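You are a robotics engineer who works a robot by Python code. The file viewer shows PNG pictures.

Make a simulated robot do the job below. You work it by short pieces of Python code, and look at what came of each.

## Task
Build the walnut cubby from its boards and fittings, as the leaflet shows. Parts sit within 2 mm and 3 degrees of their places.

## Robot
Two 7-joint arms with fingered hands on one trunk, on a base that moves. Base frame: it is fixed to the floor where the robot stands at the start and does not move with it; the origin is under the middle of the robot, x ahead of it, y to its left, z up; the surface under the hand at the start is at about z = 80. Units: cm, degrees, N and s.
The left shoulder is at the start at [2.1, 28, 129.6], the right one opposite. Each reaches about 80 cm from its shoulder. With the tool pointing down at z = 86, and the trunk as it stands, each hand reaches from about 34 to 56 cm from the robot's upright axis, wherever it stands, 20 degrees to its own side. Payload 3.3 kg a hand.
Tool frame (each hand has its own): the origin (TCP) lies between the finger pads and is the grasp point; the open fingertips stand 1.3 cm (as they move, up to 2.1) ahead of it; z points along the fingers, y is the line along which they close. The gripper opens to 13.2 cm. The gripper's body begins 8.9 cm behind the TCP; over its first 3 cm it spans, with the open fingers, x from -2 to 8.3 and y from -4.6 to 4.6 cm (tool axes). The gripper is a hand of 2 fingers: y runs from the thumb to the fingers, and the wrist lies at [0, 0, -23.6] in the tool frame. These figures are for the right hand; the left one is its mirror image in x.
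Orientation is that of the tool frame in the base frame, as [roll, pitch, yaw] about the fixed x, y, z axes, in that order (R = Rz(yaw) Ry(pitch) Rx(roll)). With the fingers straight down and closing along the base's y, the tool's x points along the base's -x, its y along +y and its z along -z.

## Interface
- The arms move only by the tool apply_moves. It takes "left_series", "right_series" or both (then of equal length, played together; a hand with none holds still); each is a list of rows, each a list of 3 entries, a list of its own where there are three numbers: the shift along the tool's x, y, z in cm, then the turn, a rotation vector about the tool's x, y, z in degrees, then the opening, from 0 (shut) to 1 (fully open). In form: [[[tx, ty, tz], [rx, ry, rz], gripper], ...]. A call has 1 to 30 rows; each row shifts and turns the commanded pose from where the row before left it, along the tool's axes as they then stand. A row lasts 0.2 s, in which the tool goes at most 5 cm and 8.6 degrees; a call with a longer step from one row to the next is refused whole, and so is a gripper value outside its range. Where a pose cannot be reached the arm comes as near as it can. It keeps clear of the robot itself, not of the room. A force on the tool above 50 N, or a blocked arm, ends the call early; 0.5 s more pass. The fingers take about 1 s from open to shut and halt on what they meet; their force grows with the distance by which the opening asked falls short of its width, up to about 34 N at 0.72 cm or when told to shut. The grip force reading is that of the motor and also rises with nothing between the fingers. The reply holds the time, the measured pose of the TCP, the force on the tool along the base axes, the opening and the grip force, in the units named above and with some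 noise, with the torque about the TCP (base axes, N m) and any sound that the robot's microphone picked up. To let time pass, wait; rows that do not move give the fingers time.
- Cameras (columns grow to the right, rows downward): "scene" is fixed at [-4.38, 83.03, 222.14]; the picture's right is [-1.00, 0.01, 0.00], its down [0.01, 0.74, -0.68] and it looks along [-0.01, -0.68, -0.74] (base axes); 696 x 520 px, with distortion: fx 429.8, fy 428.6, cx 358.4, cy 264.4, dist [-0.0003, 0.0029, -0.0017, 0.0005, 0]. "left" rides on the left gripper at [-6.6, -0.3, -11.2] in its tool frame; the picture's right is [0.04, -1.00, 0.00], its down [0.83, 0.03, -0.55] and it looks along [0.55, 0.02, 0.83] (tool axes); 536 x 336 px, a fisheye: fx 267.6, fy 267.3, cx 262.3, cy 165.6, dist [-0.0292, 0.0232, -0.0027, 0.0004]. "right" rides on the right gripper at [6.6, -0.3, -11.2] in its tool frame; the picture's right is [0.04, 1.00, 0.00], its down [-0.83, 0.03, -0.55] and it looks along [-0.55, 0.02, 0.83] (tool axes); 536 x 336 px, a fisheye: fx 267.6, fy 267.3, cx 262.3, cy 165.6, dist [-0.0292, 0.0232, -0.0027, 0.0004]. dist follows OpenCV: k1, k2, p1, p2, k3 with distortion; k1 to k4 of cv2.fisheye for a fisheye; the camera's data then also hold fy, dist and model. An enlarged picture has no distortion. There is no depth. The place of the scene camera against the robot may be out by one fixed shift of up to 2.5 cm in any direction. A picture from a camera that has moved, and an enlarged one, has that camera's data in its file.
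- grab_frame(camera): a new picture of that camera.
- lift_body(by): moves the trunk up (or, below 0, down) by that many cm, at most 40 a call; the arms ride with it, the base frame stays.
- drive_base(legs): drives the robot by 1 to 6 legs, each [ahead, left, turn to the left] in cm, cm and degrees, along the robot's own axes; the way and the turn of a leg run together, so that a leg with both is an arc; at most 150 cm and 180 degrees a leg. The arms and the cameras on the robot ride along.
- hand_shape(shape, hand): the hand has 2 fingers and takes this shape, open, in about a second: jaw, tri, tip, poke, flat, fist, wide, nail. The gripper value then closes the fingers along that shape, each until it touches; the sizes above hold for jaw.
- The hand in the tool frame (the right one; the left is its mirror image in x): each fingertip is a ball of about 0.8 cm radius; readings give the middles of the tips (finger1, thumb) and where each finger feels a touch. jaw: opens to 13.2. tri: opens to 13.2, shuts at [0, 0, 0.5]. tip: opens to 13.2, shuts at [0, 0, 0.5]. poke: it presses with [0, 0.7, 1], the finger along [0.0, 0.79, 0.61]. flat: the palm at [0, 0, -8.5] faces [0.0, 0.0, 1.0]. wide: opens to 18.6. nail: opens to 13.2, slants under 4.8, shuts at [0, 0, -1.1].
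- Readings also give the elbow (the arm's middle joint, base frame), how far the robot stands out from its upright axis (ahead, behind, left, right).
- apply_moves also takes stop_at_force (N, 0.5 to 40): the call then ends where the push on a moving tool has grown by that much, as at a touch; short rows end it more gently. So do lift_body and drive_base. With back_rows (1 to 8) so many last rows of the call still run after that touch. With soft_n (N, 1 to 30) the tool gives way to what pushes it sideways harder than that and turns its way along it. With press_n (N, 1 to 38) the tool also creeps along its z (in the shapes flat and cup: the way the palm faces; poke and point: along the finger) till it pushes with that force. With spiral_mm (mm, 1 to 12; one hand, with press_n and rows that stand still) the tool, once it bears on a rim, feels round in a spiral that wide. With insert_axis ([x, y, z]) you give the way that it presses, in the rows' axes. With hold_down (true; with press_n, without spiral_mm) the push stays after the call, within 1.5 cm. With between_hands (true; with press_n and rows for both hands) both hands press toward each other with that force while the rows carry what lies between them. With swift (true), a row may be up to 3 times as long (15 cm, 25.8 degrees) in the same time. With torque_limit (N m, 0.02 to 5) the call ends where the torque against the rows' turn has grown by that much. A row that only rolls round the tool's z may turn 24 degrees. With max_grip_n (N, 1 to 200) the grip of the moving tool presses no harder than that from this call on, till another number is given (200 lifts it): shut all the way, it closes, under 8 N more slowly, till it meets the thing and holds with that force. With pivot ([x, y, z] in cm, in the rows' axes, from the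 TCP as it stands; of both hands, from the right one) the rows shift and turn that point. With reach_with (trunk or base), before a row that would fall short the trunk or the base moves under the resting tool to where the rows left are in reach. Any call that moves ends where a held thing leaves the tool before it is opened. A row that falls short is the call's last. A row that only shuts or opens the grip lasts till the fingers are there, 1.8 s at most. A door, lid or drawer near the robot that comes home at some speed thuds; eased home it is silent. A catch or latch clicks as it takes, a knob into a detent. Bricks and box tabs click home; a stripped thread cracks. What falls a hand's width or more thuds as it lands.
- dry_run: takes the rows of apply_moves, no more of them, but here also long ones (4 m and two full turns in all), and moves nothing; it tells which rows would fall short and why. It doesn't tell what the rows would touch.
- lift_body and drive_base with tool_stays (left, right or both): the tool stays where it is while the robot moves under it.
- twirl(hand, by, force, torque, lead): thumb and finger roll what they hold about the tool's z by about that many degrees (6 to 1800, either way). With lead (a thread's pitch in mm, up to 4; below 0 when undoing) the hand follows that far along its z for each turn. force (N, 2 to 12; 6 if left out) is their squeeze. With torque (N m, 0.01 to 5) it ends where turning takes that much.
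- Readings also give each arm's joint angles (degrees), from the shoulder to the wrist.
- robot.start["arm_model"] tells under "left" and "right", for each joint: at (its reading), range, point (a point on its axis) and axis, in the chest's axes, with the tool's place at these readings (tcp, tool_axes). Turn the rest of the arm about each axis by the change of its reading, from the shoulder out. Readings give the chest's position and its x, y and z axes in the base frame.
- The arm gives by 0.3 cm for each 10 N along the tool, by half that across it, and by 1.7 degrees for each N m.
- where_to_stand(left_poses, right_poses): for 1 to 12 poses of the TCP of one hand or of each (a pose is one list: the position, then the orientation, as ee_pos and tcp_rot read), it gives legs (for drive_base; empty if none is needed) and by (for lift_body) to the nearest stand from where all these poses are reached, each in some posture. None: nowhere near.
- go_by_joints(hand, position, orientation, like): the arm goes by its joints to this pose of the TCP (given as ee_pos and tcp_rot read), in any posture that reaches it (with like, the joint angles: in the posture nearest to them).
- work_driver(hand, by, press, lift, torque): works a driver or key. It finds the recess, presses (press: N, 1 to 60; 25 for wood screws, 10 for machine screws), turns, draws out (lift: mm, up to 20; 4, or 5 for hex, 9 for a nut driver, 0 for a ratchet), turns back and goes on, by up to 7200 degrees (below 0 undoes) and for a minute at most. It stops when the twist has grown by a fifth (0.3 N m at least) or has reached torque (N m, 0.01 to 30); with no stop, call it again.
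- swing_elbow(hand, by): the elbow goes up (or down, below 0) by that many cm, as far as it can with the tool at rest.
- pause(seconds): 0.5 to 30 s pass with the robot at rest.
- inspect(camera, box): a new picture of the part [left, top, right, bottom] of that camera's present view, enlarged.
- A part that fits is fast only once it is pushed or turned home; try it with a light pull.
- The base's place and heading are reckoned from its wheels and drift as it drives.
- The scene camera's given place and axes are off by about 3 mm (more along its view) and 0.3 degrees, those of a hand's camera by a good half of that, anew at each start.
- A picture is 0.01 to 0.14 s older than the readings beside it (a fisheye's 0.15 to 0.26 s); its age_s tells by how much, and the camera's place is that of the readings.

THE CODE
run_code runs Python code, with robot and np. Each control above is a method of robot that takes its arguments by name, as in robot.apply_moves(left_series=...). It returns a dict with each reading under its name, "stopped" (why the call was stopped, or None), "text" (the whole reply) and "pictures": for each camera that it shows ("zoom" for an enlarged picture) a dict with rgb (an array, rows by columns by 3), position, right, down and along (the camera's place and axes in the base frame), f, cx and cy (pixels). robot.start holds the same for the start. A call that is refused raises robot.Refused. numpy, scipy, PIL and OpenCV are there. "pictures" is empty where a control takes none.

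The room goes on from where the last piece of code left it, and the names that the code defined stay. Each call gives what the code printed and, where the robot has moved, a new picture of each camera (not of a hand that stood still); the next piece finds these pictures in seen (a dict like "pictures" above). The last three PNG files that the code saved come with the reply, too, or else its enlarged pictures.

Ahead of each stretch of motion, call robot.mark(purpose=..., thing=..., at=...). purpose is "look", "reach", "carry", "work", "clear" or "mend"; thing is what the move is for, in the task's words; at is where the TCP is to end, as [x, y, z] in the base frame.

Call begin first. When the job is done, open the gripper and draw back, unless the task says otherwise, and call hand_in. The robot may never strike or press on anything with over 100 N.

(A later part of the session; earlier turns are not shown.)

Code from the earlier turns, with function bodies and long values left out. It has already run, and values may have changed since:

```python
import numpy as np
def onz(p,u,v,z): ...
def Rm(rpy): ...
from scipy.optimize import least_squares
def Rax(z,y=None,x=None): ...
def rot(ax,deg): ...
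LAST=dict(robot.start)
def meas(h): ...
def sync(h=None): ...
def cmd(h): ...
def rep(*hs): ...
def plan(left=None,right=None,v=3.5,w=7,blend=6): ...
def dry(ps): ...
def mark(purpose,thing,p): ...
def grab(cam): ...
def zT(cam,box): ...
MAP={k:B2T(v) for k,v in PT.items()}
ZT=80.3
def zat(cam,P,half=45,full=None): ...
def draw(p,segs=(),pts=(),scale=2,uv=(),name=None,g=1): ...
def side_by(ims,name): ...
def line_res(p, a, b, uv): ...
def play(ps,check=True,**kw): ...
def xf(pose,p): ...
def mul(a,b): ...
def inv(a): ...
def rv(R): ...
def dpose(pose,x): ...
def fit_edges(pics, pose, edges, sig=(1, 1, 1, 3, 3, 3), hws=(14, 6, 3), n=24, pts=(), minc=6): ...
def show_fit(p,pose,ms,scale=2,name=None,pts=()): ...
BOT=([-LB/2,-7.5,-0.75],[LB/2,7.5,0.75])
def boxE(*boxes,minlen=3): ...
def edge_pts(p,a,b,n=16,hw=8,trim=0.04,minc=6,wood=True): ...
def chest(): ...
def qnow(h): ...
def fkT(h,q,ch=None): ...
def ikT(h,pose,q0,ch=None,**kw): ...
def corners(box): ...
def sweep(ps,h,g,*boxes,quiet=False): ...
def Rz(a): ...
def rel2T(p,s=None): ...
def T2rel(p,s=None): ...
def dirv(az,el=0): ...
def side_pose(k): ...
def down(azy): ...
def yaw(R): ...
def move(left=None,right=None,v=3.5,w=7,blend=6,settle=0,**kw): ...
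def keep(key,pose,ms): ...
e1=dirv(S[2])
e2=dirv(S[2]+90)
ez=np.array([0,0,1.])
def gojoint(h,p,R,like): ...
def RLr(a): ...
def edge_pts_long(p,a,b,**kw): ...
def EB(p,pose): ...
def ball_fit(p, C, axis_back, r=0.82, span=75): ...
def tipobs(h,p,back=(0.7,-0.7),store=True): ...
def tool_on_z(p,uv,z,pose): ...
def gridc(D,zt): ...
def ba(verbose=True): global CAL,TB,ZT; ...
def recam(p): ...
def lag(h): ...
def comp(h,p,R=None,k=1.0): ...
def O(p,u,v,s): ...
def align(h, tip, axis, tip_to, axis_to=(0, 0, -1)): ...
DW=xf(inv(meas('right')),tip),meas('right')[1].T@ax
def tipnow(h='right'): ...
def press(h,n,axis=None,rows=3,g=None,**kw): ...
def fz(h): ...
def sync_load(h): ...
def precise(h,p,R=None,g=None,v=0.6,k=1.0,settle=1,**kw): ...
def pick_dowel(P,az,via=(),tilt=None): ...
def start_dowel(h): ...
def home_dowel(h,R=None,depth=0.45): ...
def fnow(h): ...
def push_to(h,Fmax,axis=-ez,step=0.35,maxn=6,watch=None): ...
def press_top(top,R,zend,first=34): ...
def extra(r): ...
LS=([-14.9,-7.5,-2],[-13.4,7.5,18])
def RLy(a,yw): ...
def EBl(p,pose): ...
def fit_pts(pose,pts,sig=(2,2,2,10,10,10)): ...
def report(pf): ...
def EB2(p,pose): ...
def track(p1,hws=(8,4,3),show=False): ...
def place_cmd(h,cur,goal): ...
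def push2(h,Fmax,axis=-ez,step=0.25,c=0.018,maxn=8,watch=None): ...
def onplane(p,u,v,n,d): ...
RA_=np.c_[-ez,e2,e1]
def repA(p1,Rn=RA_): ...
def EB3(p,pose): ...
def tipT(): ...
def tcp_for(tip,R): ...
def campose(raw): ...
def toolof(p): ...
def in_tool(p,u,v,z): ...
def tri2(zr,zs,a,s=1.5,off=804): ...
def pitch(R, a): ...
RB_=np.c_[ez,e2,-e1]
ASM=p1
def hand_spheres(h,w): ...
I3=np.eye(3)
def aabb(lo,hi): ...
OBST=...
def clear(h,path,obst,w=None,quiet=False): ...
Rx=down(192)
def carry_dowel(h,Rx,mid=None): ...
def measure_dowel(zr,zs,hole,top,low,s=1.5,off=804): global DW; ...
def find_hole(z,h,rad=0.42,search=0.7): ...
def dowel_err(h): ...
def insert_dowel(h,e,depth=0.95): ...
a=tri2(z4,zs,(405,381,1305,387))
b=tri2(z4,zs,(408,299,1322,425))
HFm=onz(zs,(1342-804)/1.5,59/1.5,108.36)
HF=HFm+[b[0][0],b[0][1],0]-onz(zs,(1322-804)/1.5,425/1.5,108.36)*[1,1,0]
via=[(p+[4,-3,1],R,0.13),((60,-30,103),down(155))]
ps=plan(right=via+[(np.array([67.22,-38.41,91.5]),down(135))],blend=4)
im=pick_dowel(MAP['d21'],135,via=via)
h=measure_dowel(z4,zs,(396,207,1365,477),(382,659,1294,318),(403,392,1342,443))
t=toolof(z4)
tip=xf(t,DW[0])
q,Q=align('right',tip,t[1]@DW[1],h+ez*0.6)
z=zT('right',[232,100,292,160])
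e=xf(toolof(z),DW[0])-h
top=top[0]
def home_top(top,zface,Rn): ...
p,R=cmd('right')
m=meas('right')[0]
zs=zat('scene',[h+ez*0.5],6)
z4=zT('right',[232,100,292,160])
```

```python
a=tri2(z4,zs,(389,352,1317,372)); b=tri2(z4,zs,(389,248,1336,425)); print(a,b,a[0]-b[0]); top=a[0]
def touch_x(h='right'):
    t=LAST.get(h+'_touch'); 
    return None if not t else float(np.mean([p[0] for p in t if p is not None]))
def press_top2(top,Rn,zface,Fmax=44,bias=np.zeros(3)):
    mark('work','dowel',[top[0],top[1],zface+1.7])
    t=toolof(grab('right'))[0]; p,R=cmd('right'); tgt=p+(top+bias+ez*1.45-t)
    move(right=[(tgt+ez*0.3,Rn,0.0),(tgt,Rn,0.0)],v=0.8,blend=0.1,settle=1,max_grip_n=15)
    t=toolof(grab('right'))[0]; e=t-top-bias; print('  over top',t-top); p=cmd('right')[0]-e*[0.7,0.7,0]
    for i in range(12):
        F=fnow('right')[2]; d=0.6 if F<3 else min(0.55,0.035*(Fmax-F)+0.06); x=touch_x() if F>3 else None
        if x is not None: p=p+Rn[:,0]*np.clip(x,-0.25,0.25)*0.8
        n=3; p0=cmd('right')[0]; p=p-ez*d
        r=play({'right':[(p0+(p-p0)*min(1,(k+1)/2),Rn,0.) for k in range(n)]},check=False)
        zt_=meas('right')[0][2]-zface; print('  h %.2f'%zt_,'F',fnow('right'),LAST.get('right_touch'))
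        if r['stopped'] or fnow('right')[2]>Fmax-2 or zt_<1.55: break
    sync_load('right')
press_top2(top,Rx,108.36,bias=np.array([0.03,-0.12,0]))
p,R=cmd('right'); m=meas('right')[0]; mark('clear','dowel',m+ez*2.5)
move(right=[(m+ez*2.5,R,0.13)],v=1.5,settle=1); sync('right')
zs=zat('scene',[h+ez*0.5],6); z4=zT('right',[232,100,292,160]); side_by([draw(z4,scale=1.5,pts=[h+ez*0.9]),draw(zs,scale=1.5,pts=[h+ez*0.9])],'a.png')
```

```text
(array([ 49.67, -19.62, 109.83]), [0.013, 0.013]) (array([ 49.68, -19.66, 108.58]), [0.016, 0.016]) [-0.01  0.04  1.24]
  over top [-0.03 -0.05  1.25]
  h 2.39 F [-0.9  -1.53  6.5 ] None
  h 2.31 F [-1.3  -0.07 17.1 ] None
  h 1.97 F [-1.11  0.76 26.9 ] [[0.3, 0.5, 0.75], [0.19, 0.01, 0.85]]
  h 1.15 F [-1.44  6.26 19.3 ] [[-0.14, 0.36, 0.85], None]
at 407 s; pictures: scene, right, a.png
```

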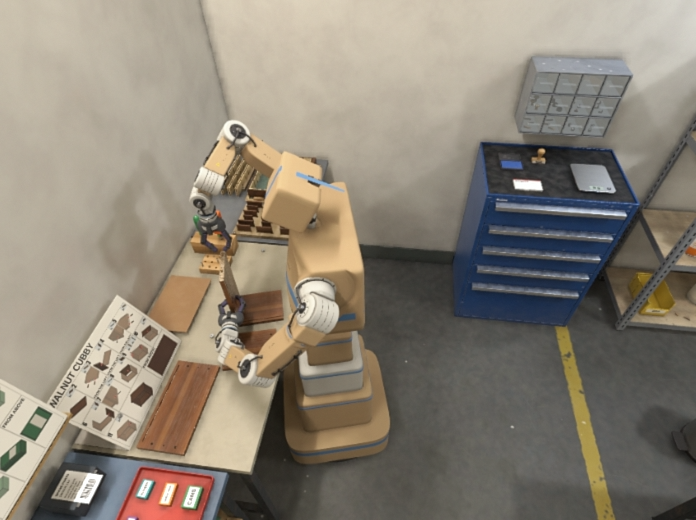

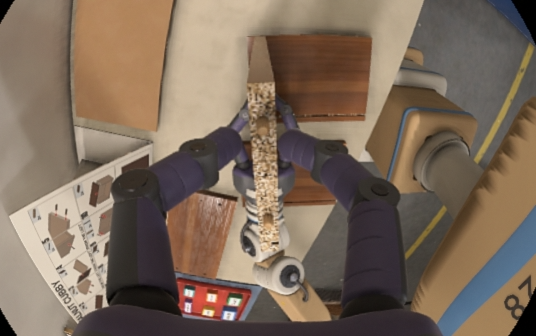

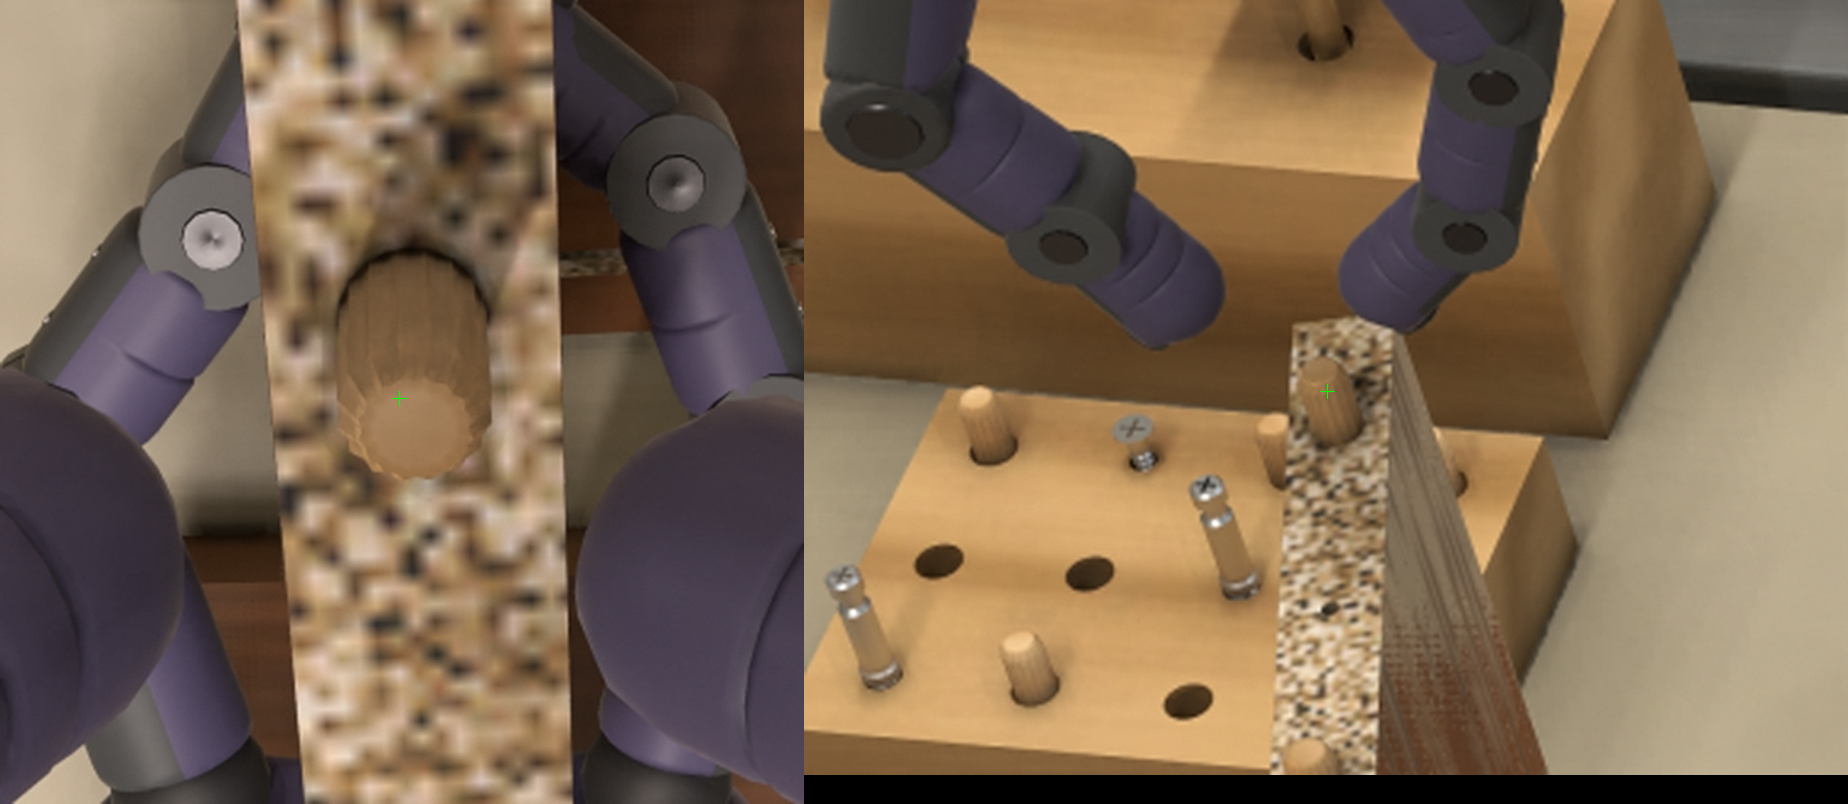

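```python
top=onz(z4,414/1.5,430/1.5,109.6); print(top, onz(z4,414/1.5,322/1.5,108.36), tri2(z4,zs,(414,430,1317,372)))
def press_ball(top,Rn,zface,Fmax=45,first=True):
    ball=np.array([0.0,0.75,1.3]); mark('work' if first else 'mend','dowel',[top[0],top[1],zface+2.2])
    t=toolof(grab('right'))[0]; p,R=cmd('right'); goal=top-Rn@ball; tgt=p+(goal+ez*0.3-t)
    move(right=[(tgt+ez*0.25,Rn,0.0),(tgt,Rn,0.0)],v=0.8,blend=0.1,settle=1,max_grip_n=30)
    t=toolof(grab('right'))[0]; e=t-goal; print('  over top',e); p=cmd('right')[0]-e*[0.7,0.7,0]-ez*max(0,e[2]-0.1)*0.8
    hist=[]
    for i in range(10):
        F=fnow('right')[2]; d=0.6 if F<3 else min(0.6,0.035*(Fmax-F)+0.06)
        p0=cmd('right')[0]; p=p-ez*d; Fl=fnow('right')*[1,1,0]
        if F>10: p=p+np.clip(Fl*0.012,-0.08,0.08)
        r=play({'right':[(p0+(p-p0)*min(1,(k+1)/2),Rn,0.) for k in range(3)]},check=False)
        t=toolof(grab('right'))[0]; print('  h %.2f'%(t[2]-zface),(t-goal)[:2],'F',fnow('right'),LAST.get('right_touch'))
        if r['stopped'] or fnow('right')[2]>Fmax-2 or t[2]-zface<1.75: break
    sync_load('right')
press_ball(top,Rx,108.36,first=False)
p,R=cmd('right'); m=meas('right')[0]; mark('clear','dowel',m+ez*2.2)
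move(right=[(m+ez*2.2,R,0.13)],v=1.5,settle=1); sync('right')
zs=zat('scene',[h+ez*0.5],6); z4=zT('right',[232,100,292,160]); side_by([draw(z4,scale=1.5,pts=[h+ez*0.9]),draw(zs,scale=1.5,pts=[h+ez*0.9])],'a.png')
```

```text
[ 49.58 -19.72 109.6 ] [ 49.57 -19.75 108.36] (array([ 49.65, -19.75, 109.73]), [0.067, 0.067])
  over top [-0.13 -0.02  0.25]
  h 2.43 [0.06 0.04] F [0.67 1.   9.5 ] None
  h 2.23 [0.12 0.25] F [ 2.95  0.6  20.2 ] None
  h 2.20 [0.17 0.22] F [ 1.31 -2.25 33.2 ] None
  h 0.96 [0.17 0.51] F [ 1.41  6.04 15.3 ] None
at 412 s; pictures: scene, right, a.png
```

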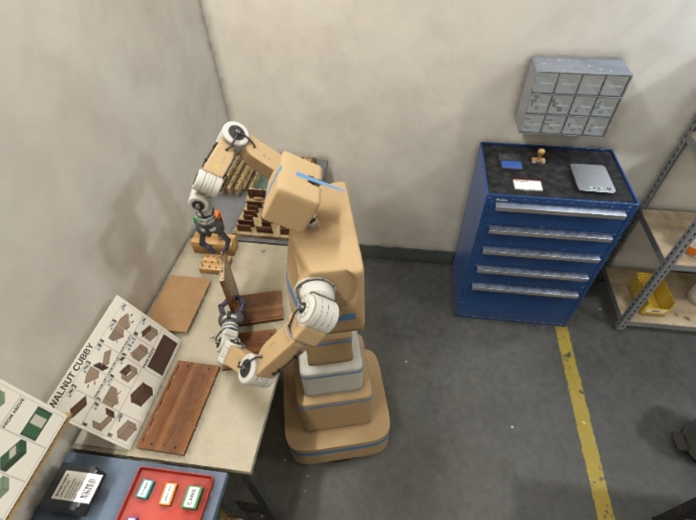

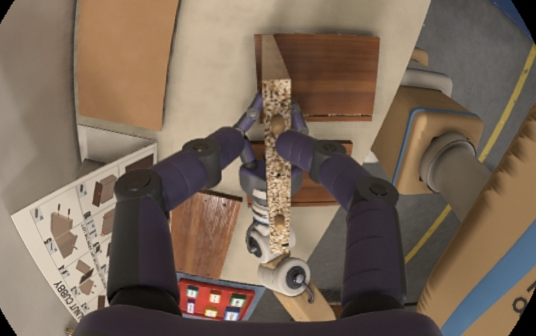

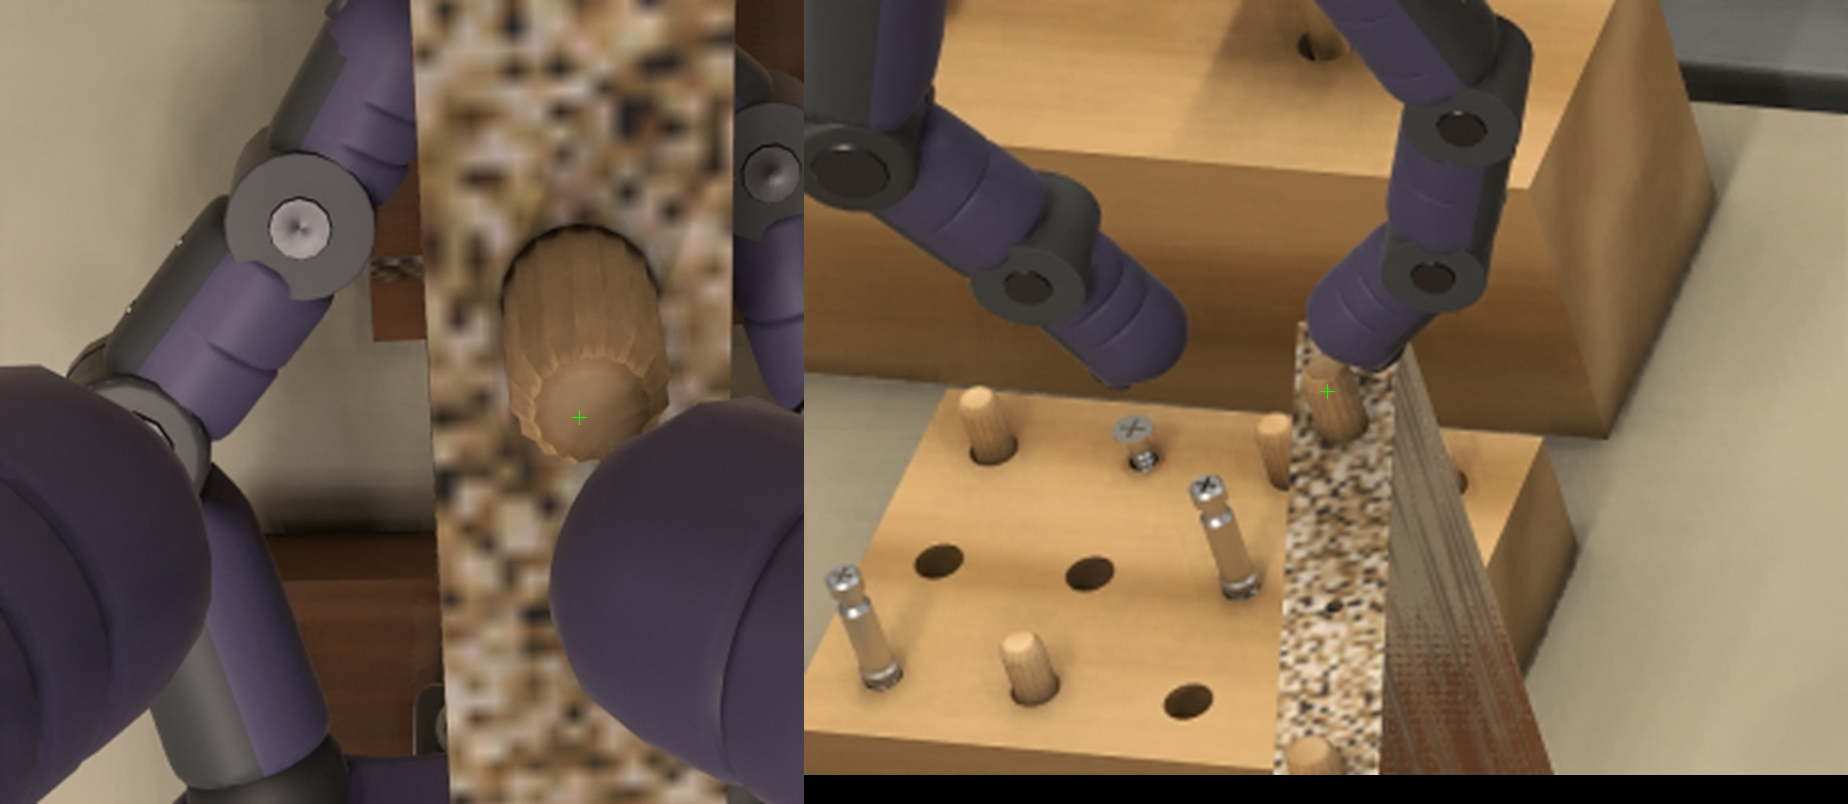

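```python
def press_palm(top,Rn,zface,Fmax=45,g=0.3,purpose='work',out=0.92):
    goal=np.array([top[0],top[1],top[2]-8.5])+Rn[:,0]*0.1; mark(purpose,'dowel',[top[0],top[1],zface+out-8.7])
    t=toolof(grab('right'))[0]; p,R=cmd('right'); tgt=p+(goal+ez*0.5-t)
    move(right=[(np.r_[tgt[:2],p[2]],Rn,g),(tgt,Rn,g)],v=2.5,blend=0.5)
    r=move(right=[(tgt-ez*1.6,Rn,g)],v=0.3,stop_at_force=8); t=toolof(grab('right'))[0]; z0=t[2]
    print('  touch: palm at %.2f'%(top[2]-t[2]),(t-goal)[:2],fnow('right')); p=cmd('right')[0]
    for i in range(8):
        F=fnow('right')[2]; d=min(0.7,0.033*(Fmax-F)+0.05)
        p0=cmd('right')[0]; p=p-ez*d
        r=play({'right':[(p0+(p-p0)*min(1,(k+1)/2),Rn,g) for k in range(3)]},check=False)
        t=toolof(grab('right'))[0]; print('  sank %.2f'%(z0-t[2]),(t-goal)[:2],'F',fnow('right'))
        if r['stopped'] or fnow('right')[2]>Fmax-2: break
    sync_load('right')
press_palm(top,Rx,108.36,purpose='mend')
zs=zat('scene',[h],25); side_by([draw(grab('right'),scale=1.5),draw(zs,scale=1.3)],'a.png')
```

```text
>> stopped in row 8 (right hand): the force on the tool changed by as much as was asked; the commanded pose now lies on the row's line, as far along as the tool got
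  touch: palm at 9.12 [0.21 0.23] [-0.45 -1.17  3.  ]
  sank -0.03 [0.13 0.27] F [-0.69 -2.41 17.6 ]
  sank 0.19 [0.15 0.36] F [ 0.43 -2.46 35.  ]
  sank 0.44 [0.21 0.53] F [-0.26 -3.36 39.5 ]
  sank 0.37 [0.11 0.42] F [-0.7  -2.31 43.2 ]
at 420 s; pictures: scene, right, a.png
```

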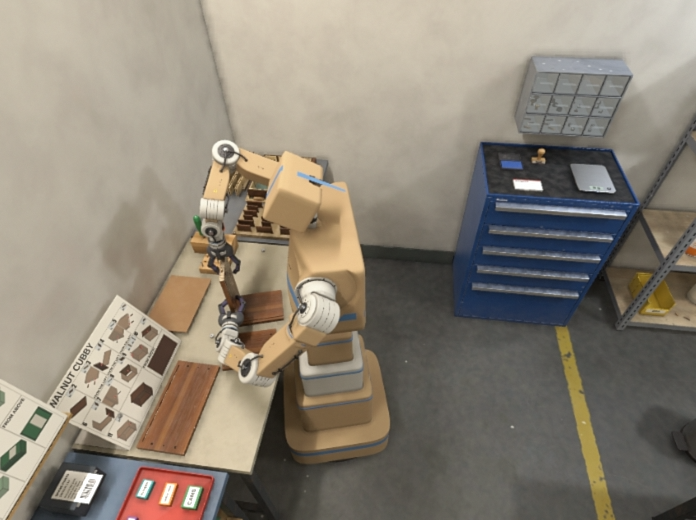

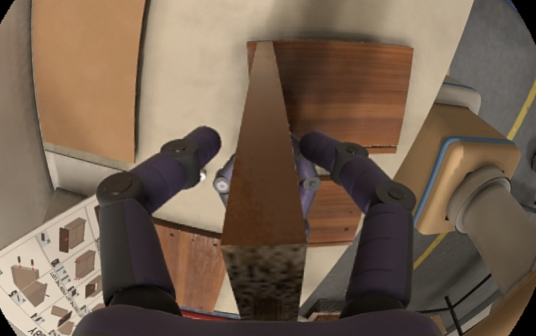

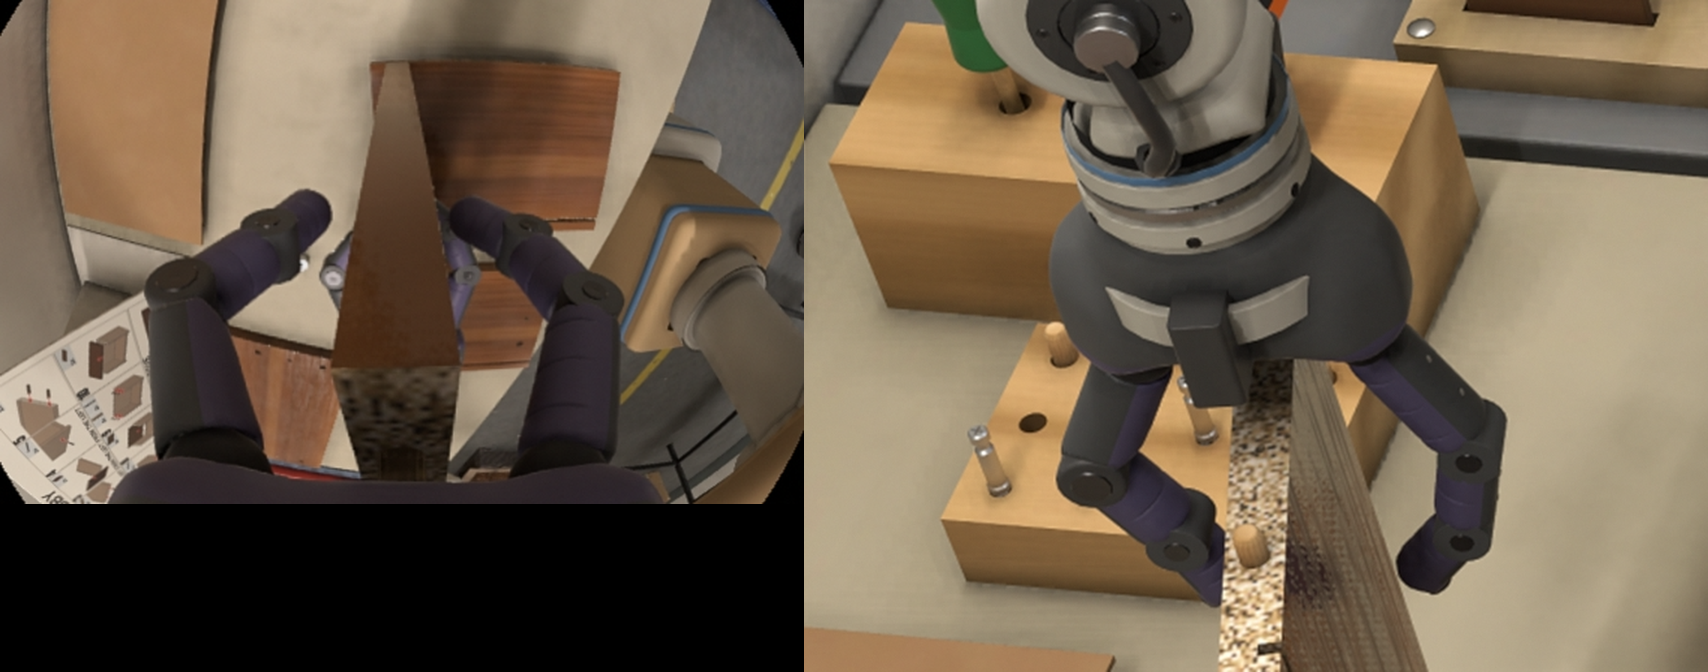

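```python
p,R=cmd('right'); m=meas('right')[0]; mark('clear','dowel',m+ez*3)
move(right=[(m+ez*3.2+[0,-0.2,0],R,0.3)],v=1.5,settle=2); sync('right'); rep('left','right')
r=grab('right'); zs=zat('scene',[h+ez*0.5,xf(ASM,[13.4,3,0])],5); z4=zat('right',[h+ez*0.5],35)
side_by([draw(z4,scale=1.4,g=0.6,pts=[top-ez*0.32]),draw(zs,scale=1.4)],'a.png')
SA=([-0.75,-7.5,-10],[0.75,7.5,10])
PA=(np.array([38.56,1.98,ZT+0.75]),np.c_[-ez,e2,e1])
zA=zat('scene',[xf(PA,c) for c in corners(SA)],8); zAr=zat('right',[xf(PA,c) for c in corners(SA)],8)
hA=[xf(PA,[-0.75,y,-8]) for y in(3,-1,-5)]
side_by([draw(q,[(xf(PA,a),xf(PA,b)) for a,b in boxE(SA)(q,PA)],hA,1.3) for q in(zA,zAr)],'b.png')
```

```text
L p [ 47.97 -14.59  89.83] z [0.256, -0.96, -0.115] y [-0.966, -0.258, 0.004] | lag [ 0.11 -0.17  0.35] [-0.4  0.1 -0.1] | F [-0.1 -0.2 -2.8] M [0.01 0.   0.  ] open 1.13 grip 34.5 q [ 43  11 -85  63 -12  32 -53]
R p [ 49.67 -20.01 102.78] z [0.002, 0.0, -1.0] y [-0.978, -0.208, -0.002] | lag [0. 0. 0.] [0. 0. 0.] | F [-0.3 -0.3  0.6] M [ 0.   -0.02  0.03] open 3.83 grip 0.1 q [ 121   20 -117  113  -65   20    4]
t 421.2 stand [ 10.94 -11.96  15.12 127.28] stopped None
at 421 s; pictures: scene, right, a.png, b.png
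```

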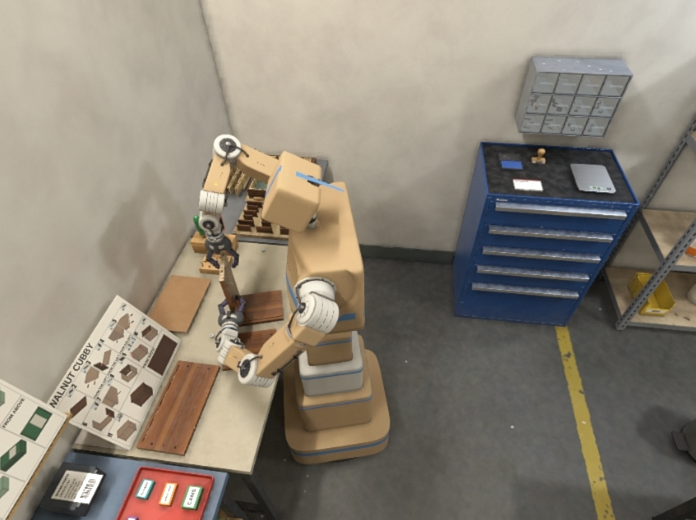

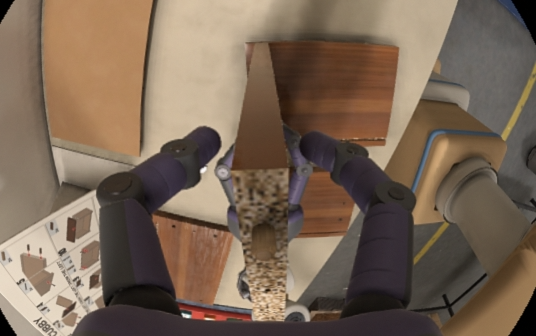

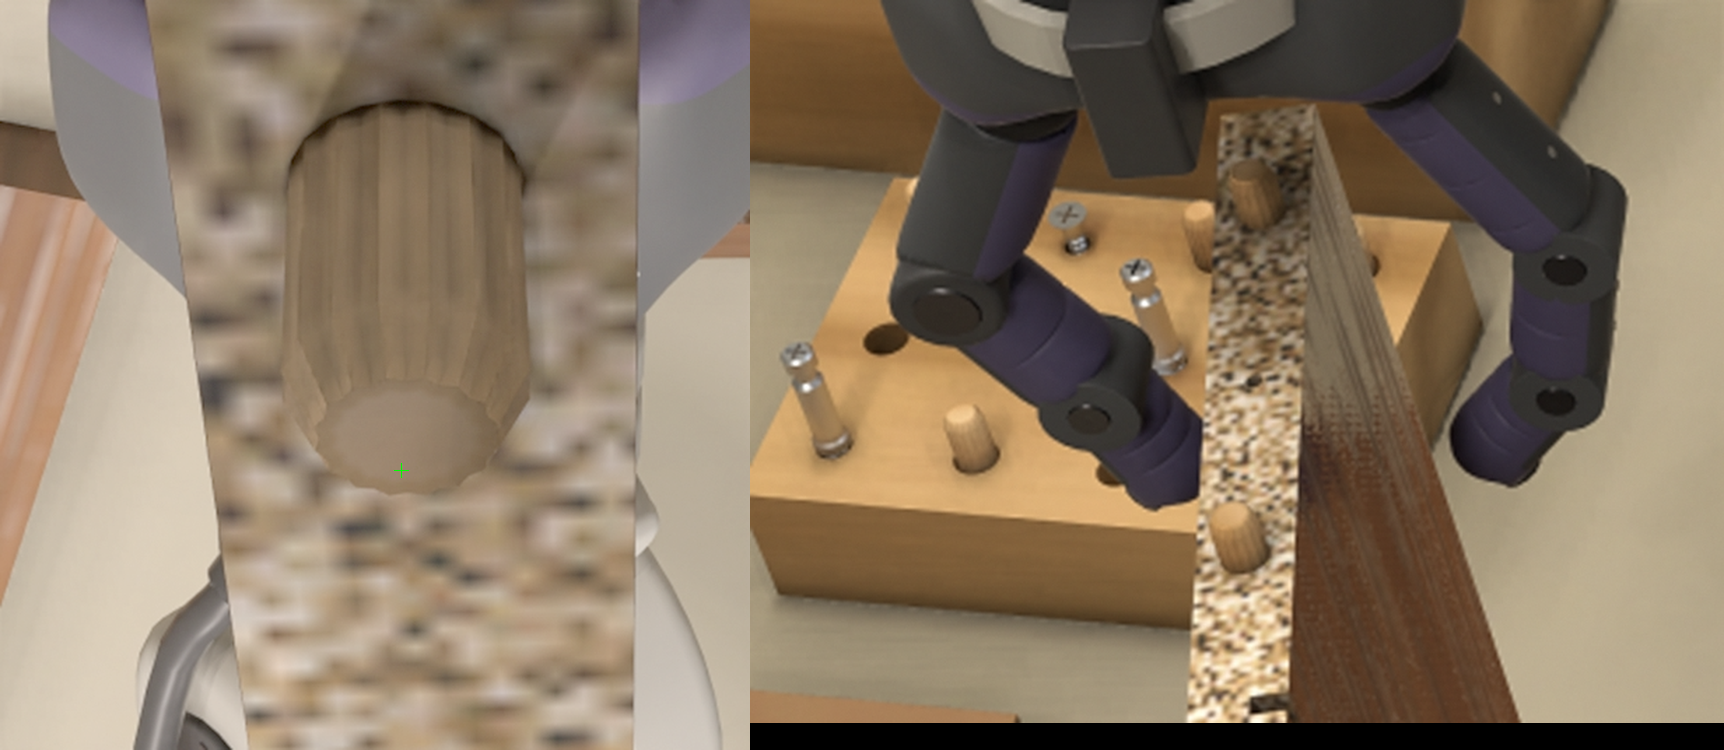

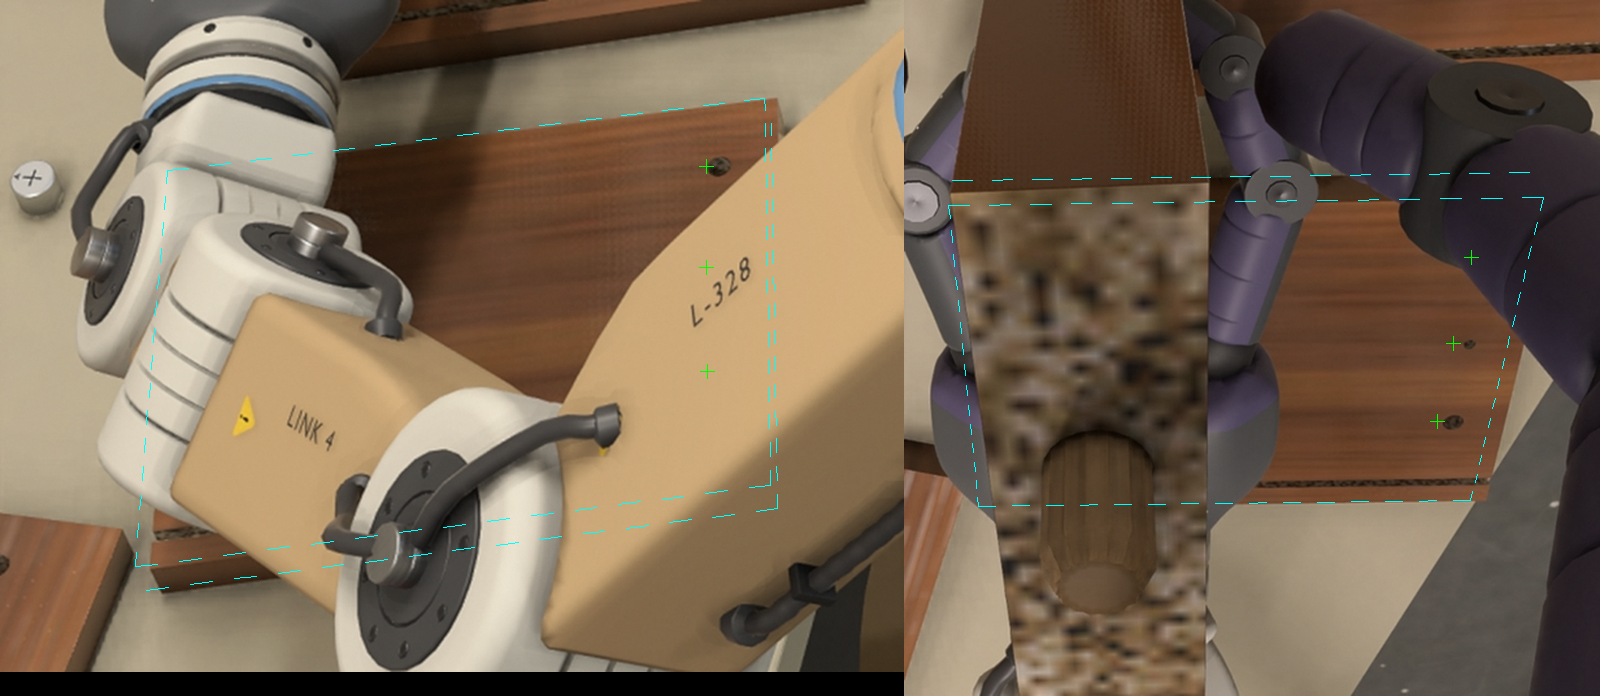

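```python
k=1.3
pts=[(zA,(-.75,-7.5,-10),(778/k,98/k)),(zA,(-.75,-5,-8),(719/k,166/k)),(zA,(.75,7.5,10),(163/k,590/k)),(zAr,(-.75,-1,-8),(565/k,344/k)),(zAr,(-.75,3,-8),(549/k,422/k)),(zAr,(-.75,7.5,-10),(583/k,500/k))]
PA=fit_pts(PA,pts,sig=(1,1,.01,.01,.01,3)); print(PA[0],T2rel(PA[0]),rv(PA[1]@RA_.T))
CA=mul(PA,(np.array([-14.15,0,-8.]),I3)); print('joined centre',CA[0],T2rel(CA[0]))
zs=zat('scene',[xf(ASM,c) for b in(BOT,LS) for c in corners(b)],10)
def EB4(p,pose):
    if p['cam']=='scene': return boxE(BOT,LS)(p,pose)
    if p['cam']=='right': return [(np.array([12.8,-7.5,s]),np.array([-12.,-7.5,s])) for s in(-.75,.75)]+[(np.array([13.4,-7.3,s]),np.array([13.4,-2,s])) for s in(-.75,.75)]+[(np.array([-14.9,-7.5,-1.5]),np.array([-14.9,-7.5,17.5])),(np.array([-13.4,-7.3,18]),np.array([-13.4,3,18]))]
p1,ms=fit_edges([zs,r],ASM,EB4,sig=(.5,.5,.02,.1,.1,3),hws=(8,5,3)); repA(p1,RB_); ASM=p1
side_by([show_fit(zs,p1,ms,1.3),show_fit(r,p1,ms,1.6)],'a.png')
GAL=mul(inv(toolof(grab('left'))),ASM); print(GAL)
RinC=(np.array([4.5,-0.5,0.0]),Rax([0,1,0],x=[-1,0,0]))    # right tool in the cubby frame
def Cpose(u,v,z,a,yw=0): return (rel2T([u,v,z]),Rz(yw)@rot(e2,a+1e-9)@np.c_[e1,e2,ez])
print(np.round(Cpose(0,0,0,-90)[1]-RB_,3).max(),np.round(Cpose(0,0,0,90)[1]-RA_,3).max())
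ca=T2rel(CA[0]); 
keys=[ASM,Cpose(36.3,-12,98,-87,-3),Cpose(39,-9,100,-50,-2),Cpose(35,-3,101,0,-1),Cpose(28,3,100.5,50),Cpose(ca[0]+0.4,ca[1],99.3,88),(CA[0]+ez*2.4,CA[1]),CA]
for ch_dz in(0,-4):
    ch=chest(); ch=(ch[0]+ez*ch_dz,ch[1]); qL=qnow('left'); qR=np.array([50,25,-85,85,-12,33,-53.]); print('chest',ch_dz)
    for C in keys:
        qL,eL,mL=ikT('left',mul(C,inv(GAL)),qL,ch); qR,eR,mR_=ikT('right',mul(C,RinC),qR,ch)
        print('  L',np.round(qL).astype(int),'%.1f %d'%(eL,mL),'R',np.round(qR).astype(int),'%.1f %d'%(eR,mR_),'elbows',T2rel(fkT('left',qL,ch)[1][3]).round(),T2rel(fkT('right',qR,ch)[1][3]).round())
```

```text
pts res [ 0.7 -1.1  1.3 -0.5  0.9  1.1 -0.9 -0.2 -1.  -0.1 -1.7  0.2]
[38.04  1.9  80.81] [29.78  6.32 80.81] [ 0.   -0.    0.35]
joined centre [30.33 -0.22 94.96] [21.78  6.28 94.96]
fit: d [-0.23  0.42 -0.    4.04  0.88  4.67] sd [0.01 0.02 0.02 0.15 0.05 0.07] inliers 143/225
centre [ 48.02 -14.58  94.96] tilt [4.02 1.05 1.58] about e1,e2,z [ 4.16 -0.03  1.58] in hand [ 5.1  -0.03 -0.58]
(array([ 5.04, -0.06, -0.86]), array([[ 1.  , -0.04, -0.  ],
       [ 0.  ,  0.03,  1.  ],
       [-0.04, -1.  ,  0.03]]))
0.0 -0.0
chest 0
  L [ 40   8 -75  60 -23  32 -62] 0.0 31 R [ 39  49 -69  82 -23  61 -55] 0.0 54 elbows [ 21.  30. 105.] [ 16. -48. 112.]
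  L [ 45   6 -75  53 -27  41 -59] 0.0 28 R [ 35  53 -57  93 -27  48 -47] 0.0 50 elbows [ 23.  28. 107.] [ 15. -50. 112.]
  L [ 42  13 -67  66 -34  37 -23] 0.0 36 R [ 45  42 -58  79 -36  49 -12] 0.0 48 elbows [ 22.  32. 106.] [ 20. -45. 112.]
  L [ 28  29 -54  98 -36  26  32] 0.0 46 R [ 40  35 -56  82 -36  41  34] 0.0 47 elbows [ 16.  41. 105.] [ 19. -42. 109.]
  L [ 12  42 -41 119 -36  23  85] 0.0 25 R [ 25  29 -53  92 -36  28  75] 0.0 47 elbows [  9.  46. 105.] [ 15. -40. 104.]
  L [  0  46 -29 125 -39  25 121] 0.0 19 R [  8  25 -47 100 -40  17 103] 0.0 43 elbows [  4.  48. 106.] [  8. -38. 101.]
  L [ -2  44 -29 121 -41  26 118] 0.0 22 R [  8  24 -48  96 -40  20 101] 0.0 43 elbows [  3.  47. 105.] [  7. -38. 100.]
  L [ -2  43 -32 116 -41  28 114] 0.0 27 R [  9  23 -50  89 -40  24  97] 0.0 43 elbows [  3.  47. 105.] [  8. -37. 100.]
chest -4
  L [ 41  12 -73  72 -24  25 -58] 0.0 35 R [ 40  53 -65  91 -21  57 -48] 0.0 53 elbows [ 21.  32. 102.] [ 15. -50. 109.]
  L [ 45  10 -71  66 -29  34 -55] 0.0 33 R [ 37  56 -55 100 -25  45 -40] 0.0 43 elbows [ 23.  31. 103.] [ 14. -51. 110.]
  L [ 43  17 -64  76 -34  31 -17] 0.0 39 R [ 46  45 -55  87 -34  46  -5] 0.0 49 elbows [ 22.  34. 103.] [ 19. -47. 109.]
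  L [ 30  31 -52 105 -36  22  39] 0.0 38 R [ 41  37 -53  89 -36  37  41] 0.0 48 elbows [ 16.  41. 101.] [ 19. -44. 106.]
  L [ 14  43 -38 126 -35  20  93] 0.0 18 R [ 25  31 -50 101 -36  23  82] 0.0 43 elbows [ 10.  47. 102.] [ 15. -41. 101.]
  L [  2  50 -29 132 -35  22 130] 0.0 11 R [  8  26 -45 110 -40  12 109] 0.0 34 elbows [  5.  49. 103.] [  8. -39.  97.]
  L [ -1  47 -27 129 -38  22 127] 0.0 14 R [  7  25 -45 106 -41  14 108] 0.0 38 elbows [  4.  49. 102.] [  7. -39.  97.]
  L [ -2  45 -27 125 -40  24 122] 0.0 19 R [  7  25 -47 100 -41  17 104] 0.0 43 elbows [  3.  48. 102.] [  7. -38.  96.]
at 421 s; pictures: a.png
```

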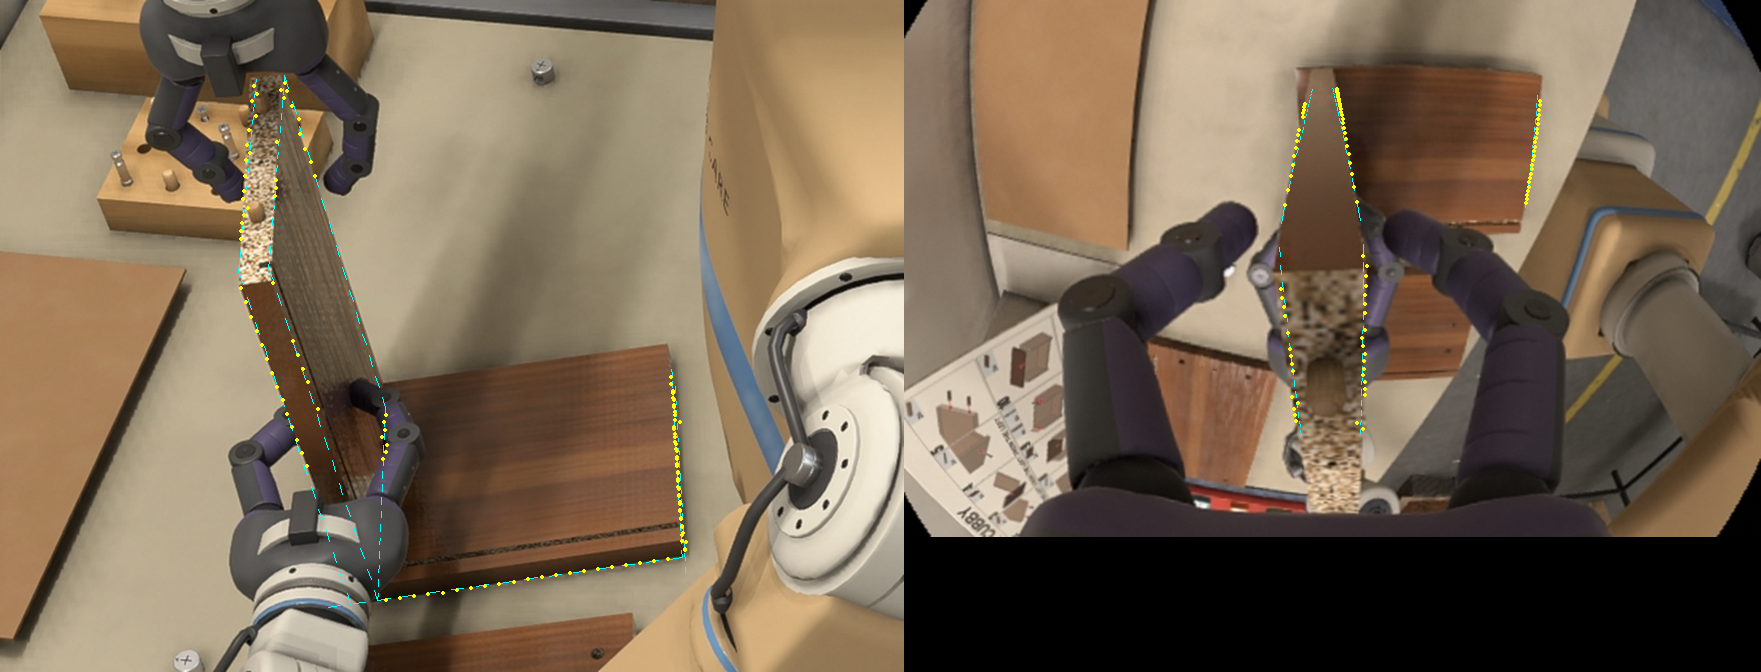

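```python
def fit_edges2(pics,pose,edges,free=(1,1,1,1,1,1),sig=(1,1,1,3,3,3),hws=(14,6,3),n=24,minc=6,quiet=False):
    fr=np.array(free,bool);x=np.zeros(fr.sum());sg=np.array(sig,float)[fr]
    def full(x): y=np.zeros(6);y[fr]=x;return y
    for hw in hws:
        cur=dpose(pose,full(x));ms=[]
        for p in pics:
            for a,b in edges(p,cur):
                uv=edge_pts(p,xf(cur,a),xf(cur,b),n=n,hw=hw*min(1,p['f']/1200+0.25),minc=minc)
                if len(uv)>2: ms.append((p,a,b,uv))
        def res(x):
            c=dpose(pose,full(x)); r=np.concatenate([line_res(p,xf(c,a),xf(c,b),uv)/np.hypot(0.6,p['f']*0.0005) for p,a,b,uv in ms])
            return np.r_[np.sign(r)*np.sqrt(np.log1p(r**2)),x/sg]
        s_=least_squares(res,x);x=s_.x
    if not quiet: print('fit: d',full(x),'inliers %d/%d'%((np.abs(s_.fun)<1.27).sum(),len(s_.fun)))
    return dpose(pose,full(x)),ms
FLAT=(1,1,0,0,0,1)
g0=(np.array([48.2,-15.6,ZT+14.9]),Rz(1.5)@RB_)
p1,ms=fit_edges2([zs,r],g0,EB4,FLAT,hws=(20,10,5,3)); repA(p1,RB_); ASM=p1
side_by([show_fit(zs,p1,ms,1.3),show_fit(r,p1,ms,1.6)],'a.png')
GAL=mul(inv(toolof(grab('left'))),ASM); print(GAL)
```

```text
fit: d [-0.01  0.48  0.    0.    0.    0.08] inliers 206/262
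centre [ 48.19 -15.12  94.95] tilt [0.   0.   1.58] about e1,e2,z [0.   0.   1.58] in hand [ 5.16 -0.06 -0.02]
(array([ 5.1 , -0.08, -0.31]), array([[ 0.99, -0.11, -0.  ],
       [ 0.  ,  0.03,  1.  ],
       [-0.11, -0.99,  0.03]]))
at 421 s; pictures: a.png
```

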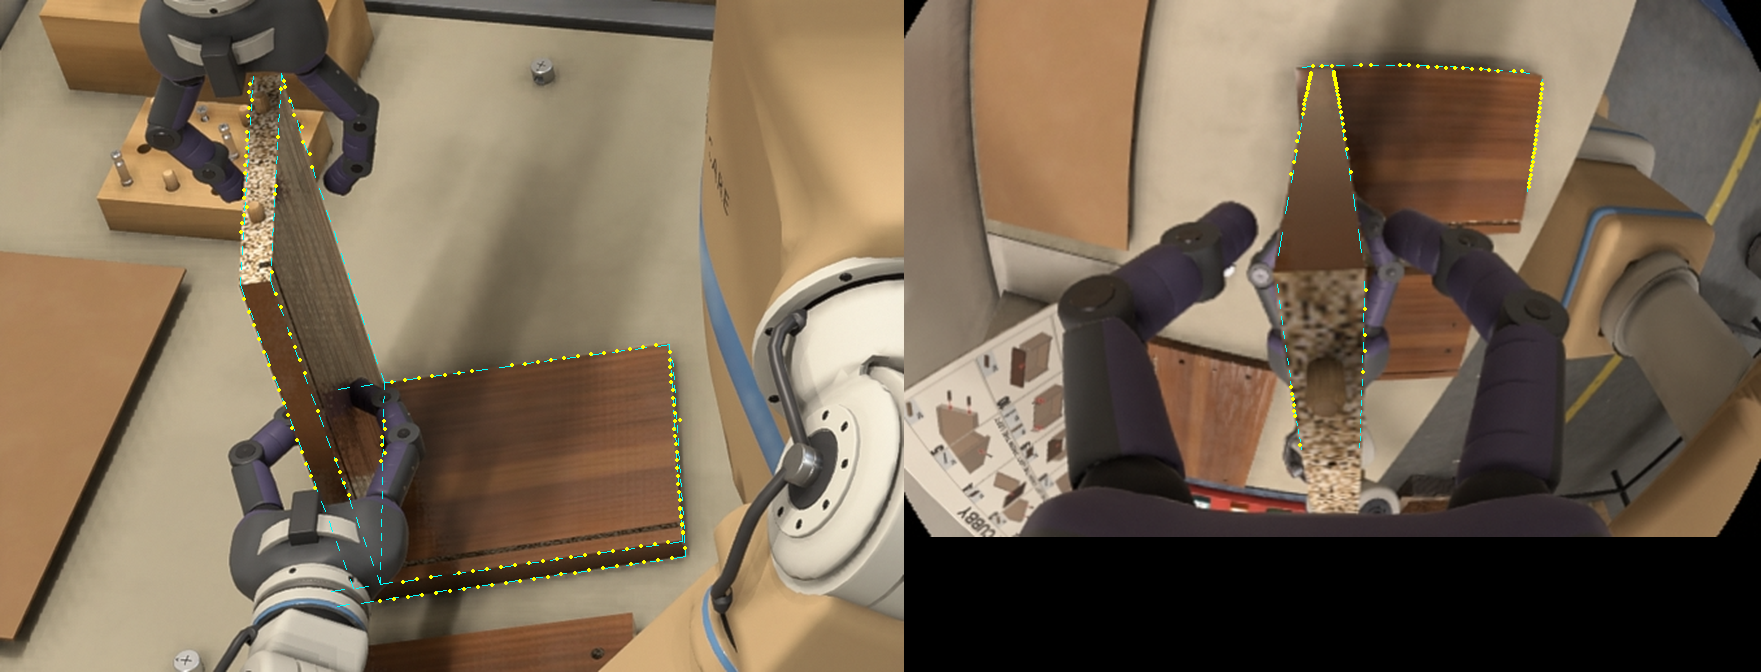

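```python
try:
    for h_ in('left','right'):
        if h_ in LAST['pictures']:
            tp_=(np.array(LAST[h_+'_ee_pos'],float),Rm(LAST[h_+'_tcp_rot'])); print(h_,mul(inv(tp_),campose(LAST['pictures'][h_]))[0])
except Exception as ex: print(ex)
def RinCp(X,Y,pit): return (np.array([X,Y,0.]),Rax([0,1,0],x=[-1,0,0])@rot([0,1,0],pit+1e-9))
print(xf(inv(ASM),cmd('right')[0]),(ASM[1].T@cmd('right')[1]).round(2),RinCp(0,0,90)[1].round(2))
wR=[mul(ASM,RinCp(8,-5,60))+(0.28,),mul(ASM,RinCp(7,-4,20))+(0.26,),mul(ASM,RinCp(4.8,-2,0))+(0.24,),mul(ASM,RinCp(4.5,-0.5,0))+(0.22,)]
ps=plan(right=wR,v=3,w=7,blend=5); dry(ps)
OB2=OBST|{'bot':(ASM,BOT),'B':(ASM,LS),'dow':(ASM,([13.4,-5.4,-.4],[14.4,3.4,.4]))}
clear('right',ps['right'],OB2)
q=qnow('right')
for p_,R_,g_ in ps['right'][::2]:
    q,e,m_=ikT('right',(p_,R_),q); print(np.round(q),round(e,2),round(m_),T2rel(fkT('right',q)[1][3]).round())
```

```text
left [ 32.44   9.01 -22.6 ]
right [  9.97  24.44 -21.22]
[ 7.83 -5.11 -0.02] [[ 0.   -0.   -1.  ]
 [-1.    0.08 -0.  ]
 [ 0.08  1.   -0.  ]] [[ 0.  0. -1.]
 [-1.  0. -0.]
 [ 0.  1.  0.]]
dry(16): every row is in reach
right fingertips at the last pose, as now bent (base frame): [[43.4, -22.0, 99.6], [49.0, -21.1, 99.6]]
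right {'driver': (4.9, 13, [0.0, 0.0, -25.0]), 'bot': (0.7, 15, [0.0, 2.3, 0.5]), 'dow': (1.9, 0, [0.0, 0.8, -10.7])}
[ 118.   24. -114.  113.  -67.   18.    1.] 0.0 17 [ 27. -37. 139.]
[ 112.   36. -107.  116.  -65.   16.   -7.] 0.0 19 [ 26. -43. 136.]
[102.  49. -98. 116. -62.  16. -18.] 0.0 22 [ 23. -48. 131.]
[ 88.  58. -88. 114. -57.  20. -29.] 0.0 27 [ 20. -51. 127.]
[ 72.  62. -77. 109. -50.  27. -39.] 0.0 34 [ 18. -52. 123.]
[ 57.  63. -70. 103. -42.  37. -46.] 0.0 41 [ 16. -52. 120.]
[ 45.  58. -65.  94. -36.  48. -53.] 0.0 48 [ 15. -51. 116.]
[ 38.  51. -63.  84. -33.  57. -58.] 0.0 51 [ 16. -49. 112.]
at 421 s; pictures: scene
```

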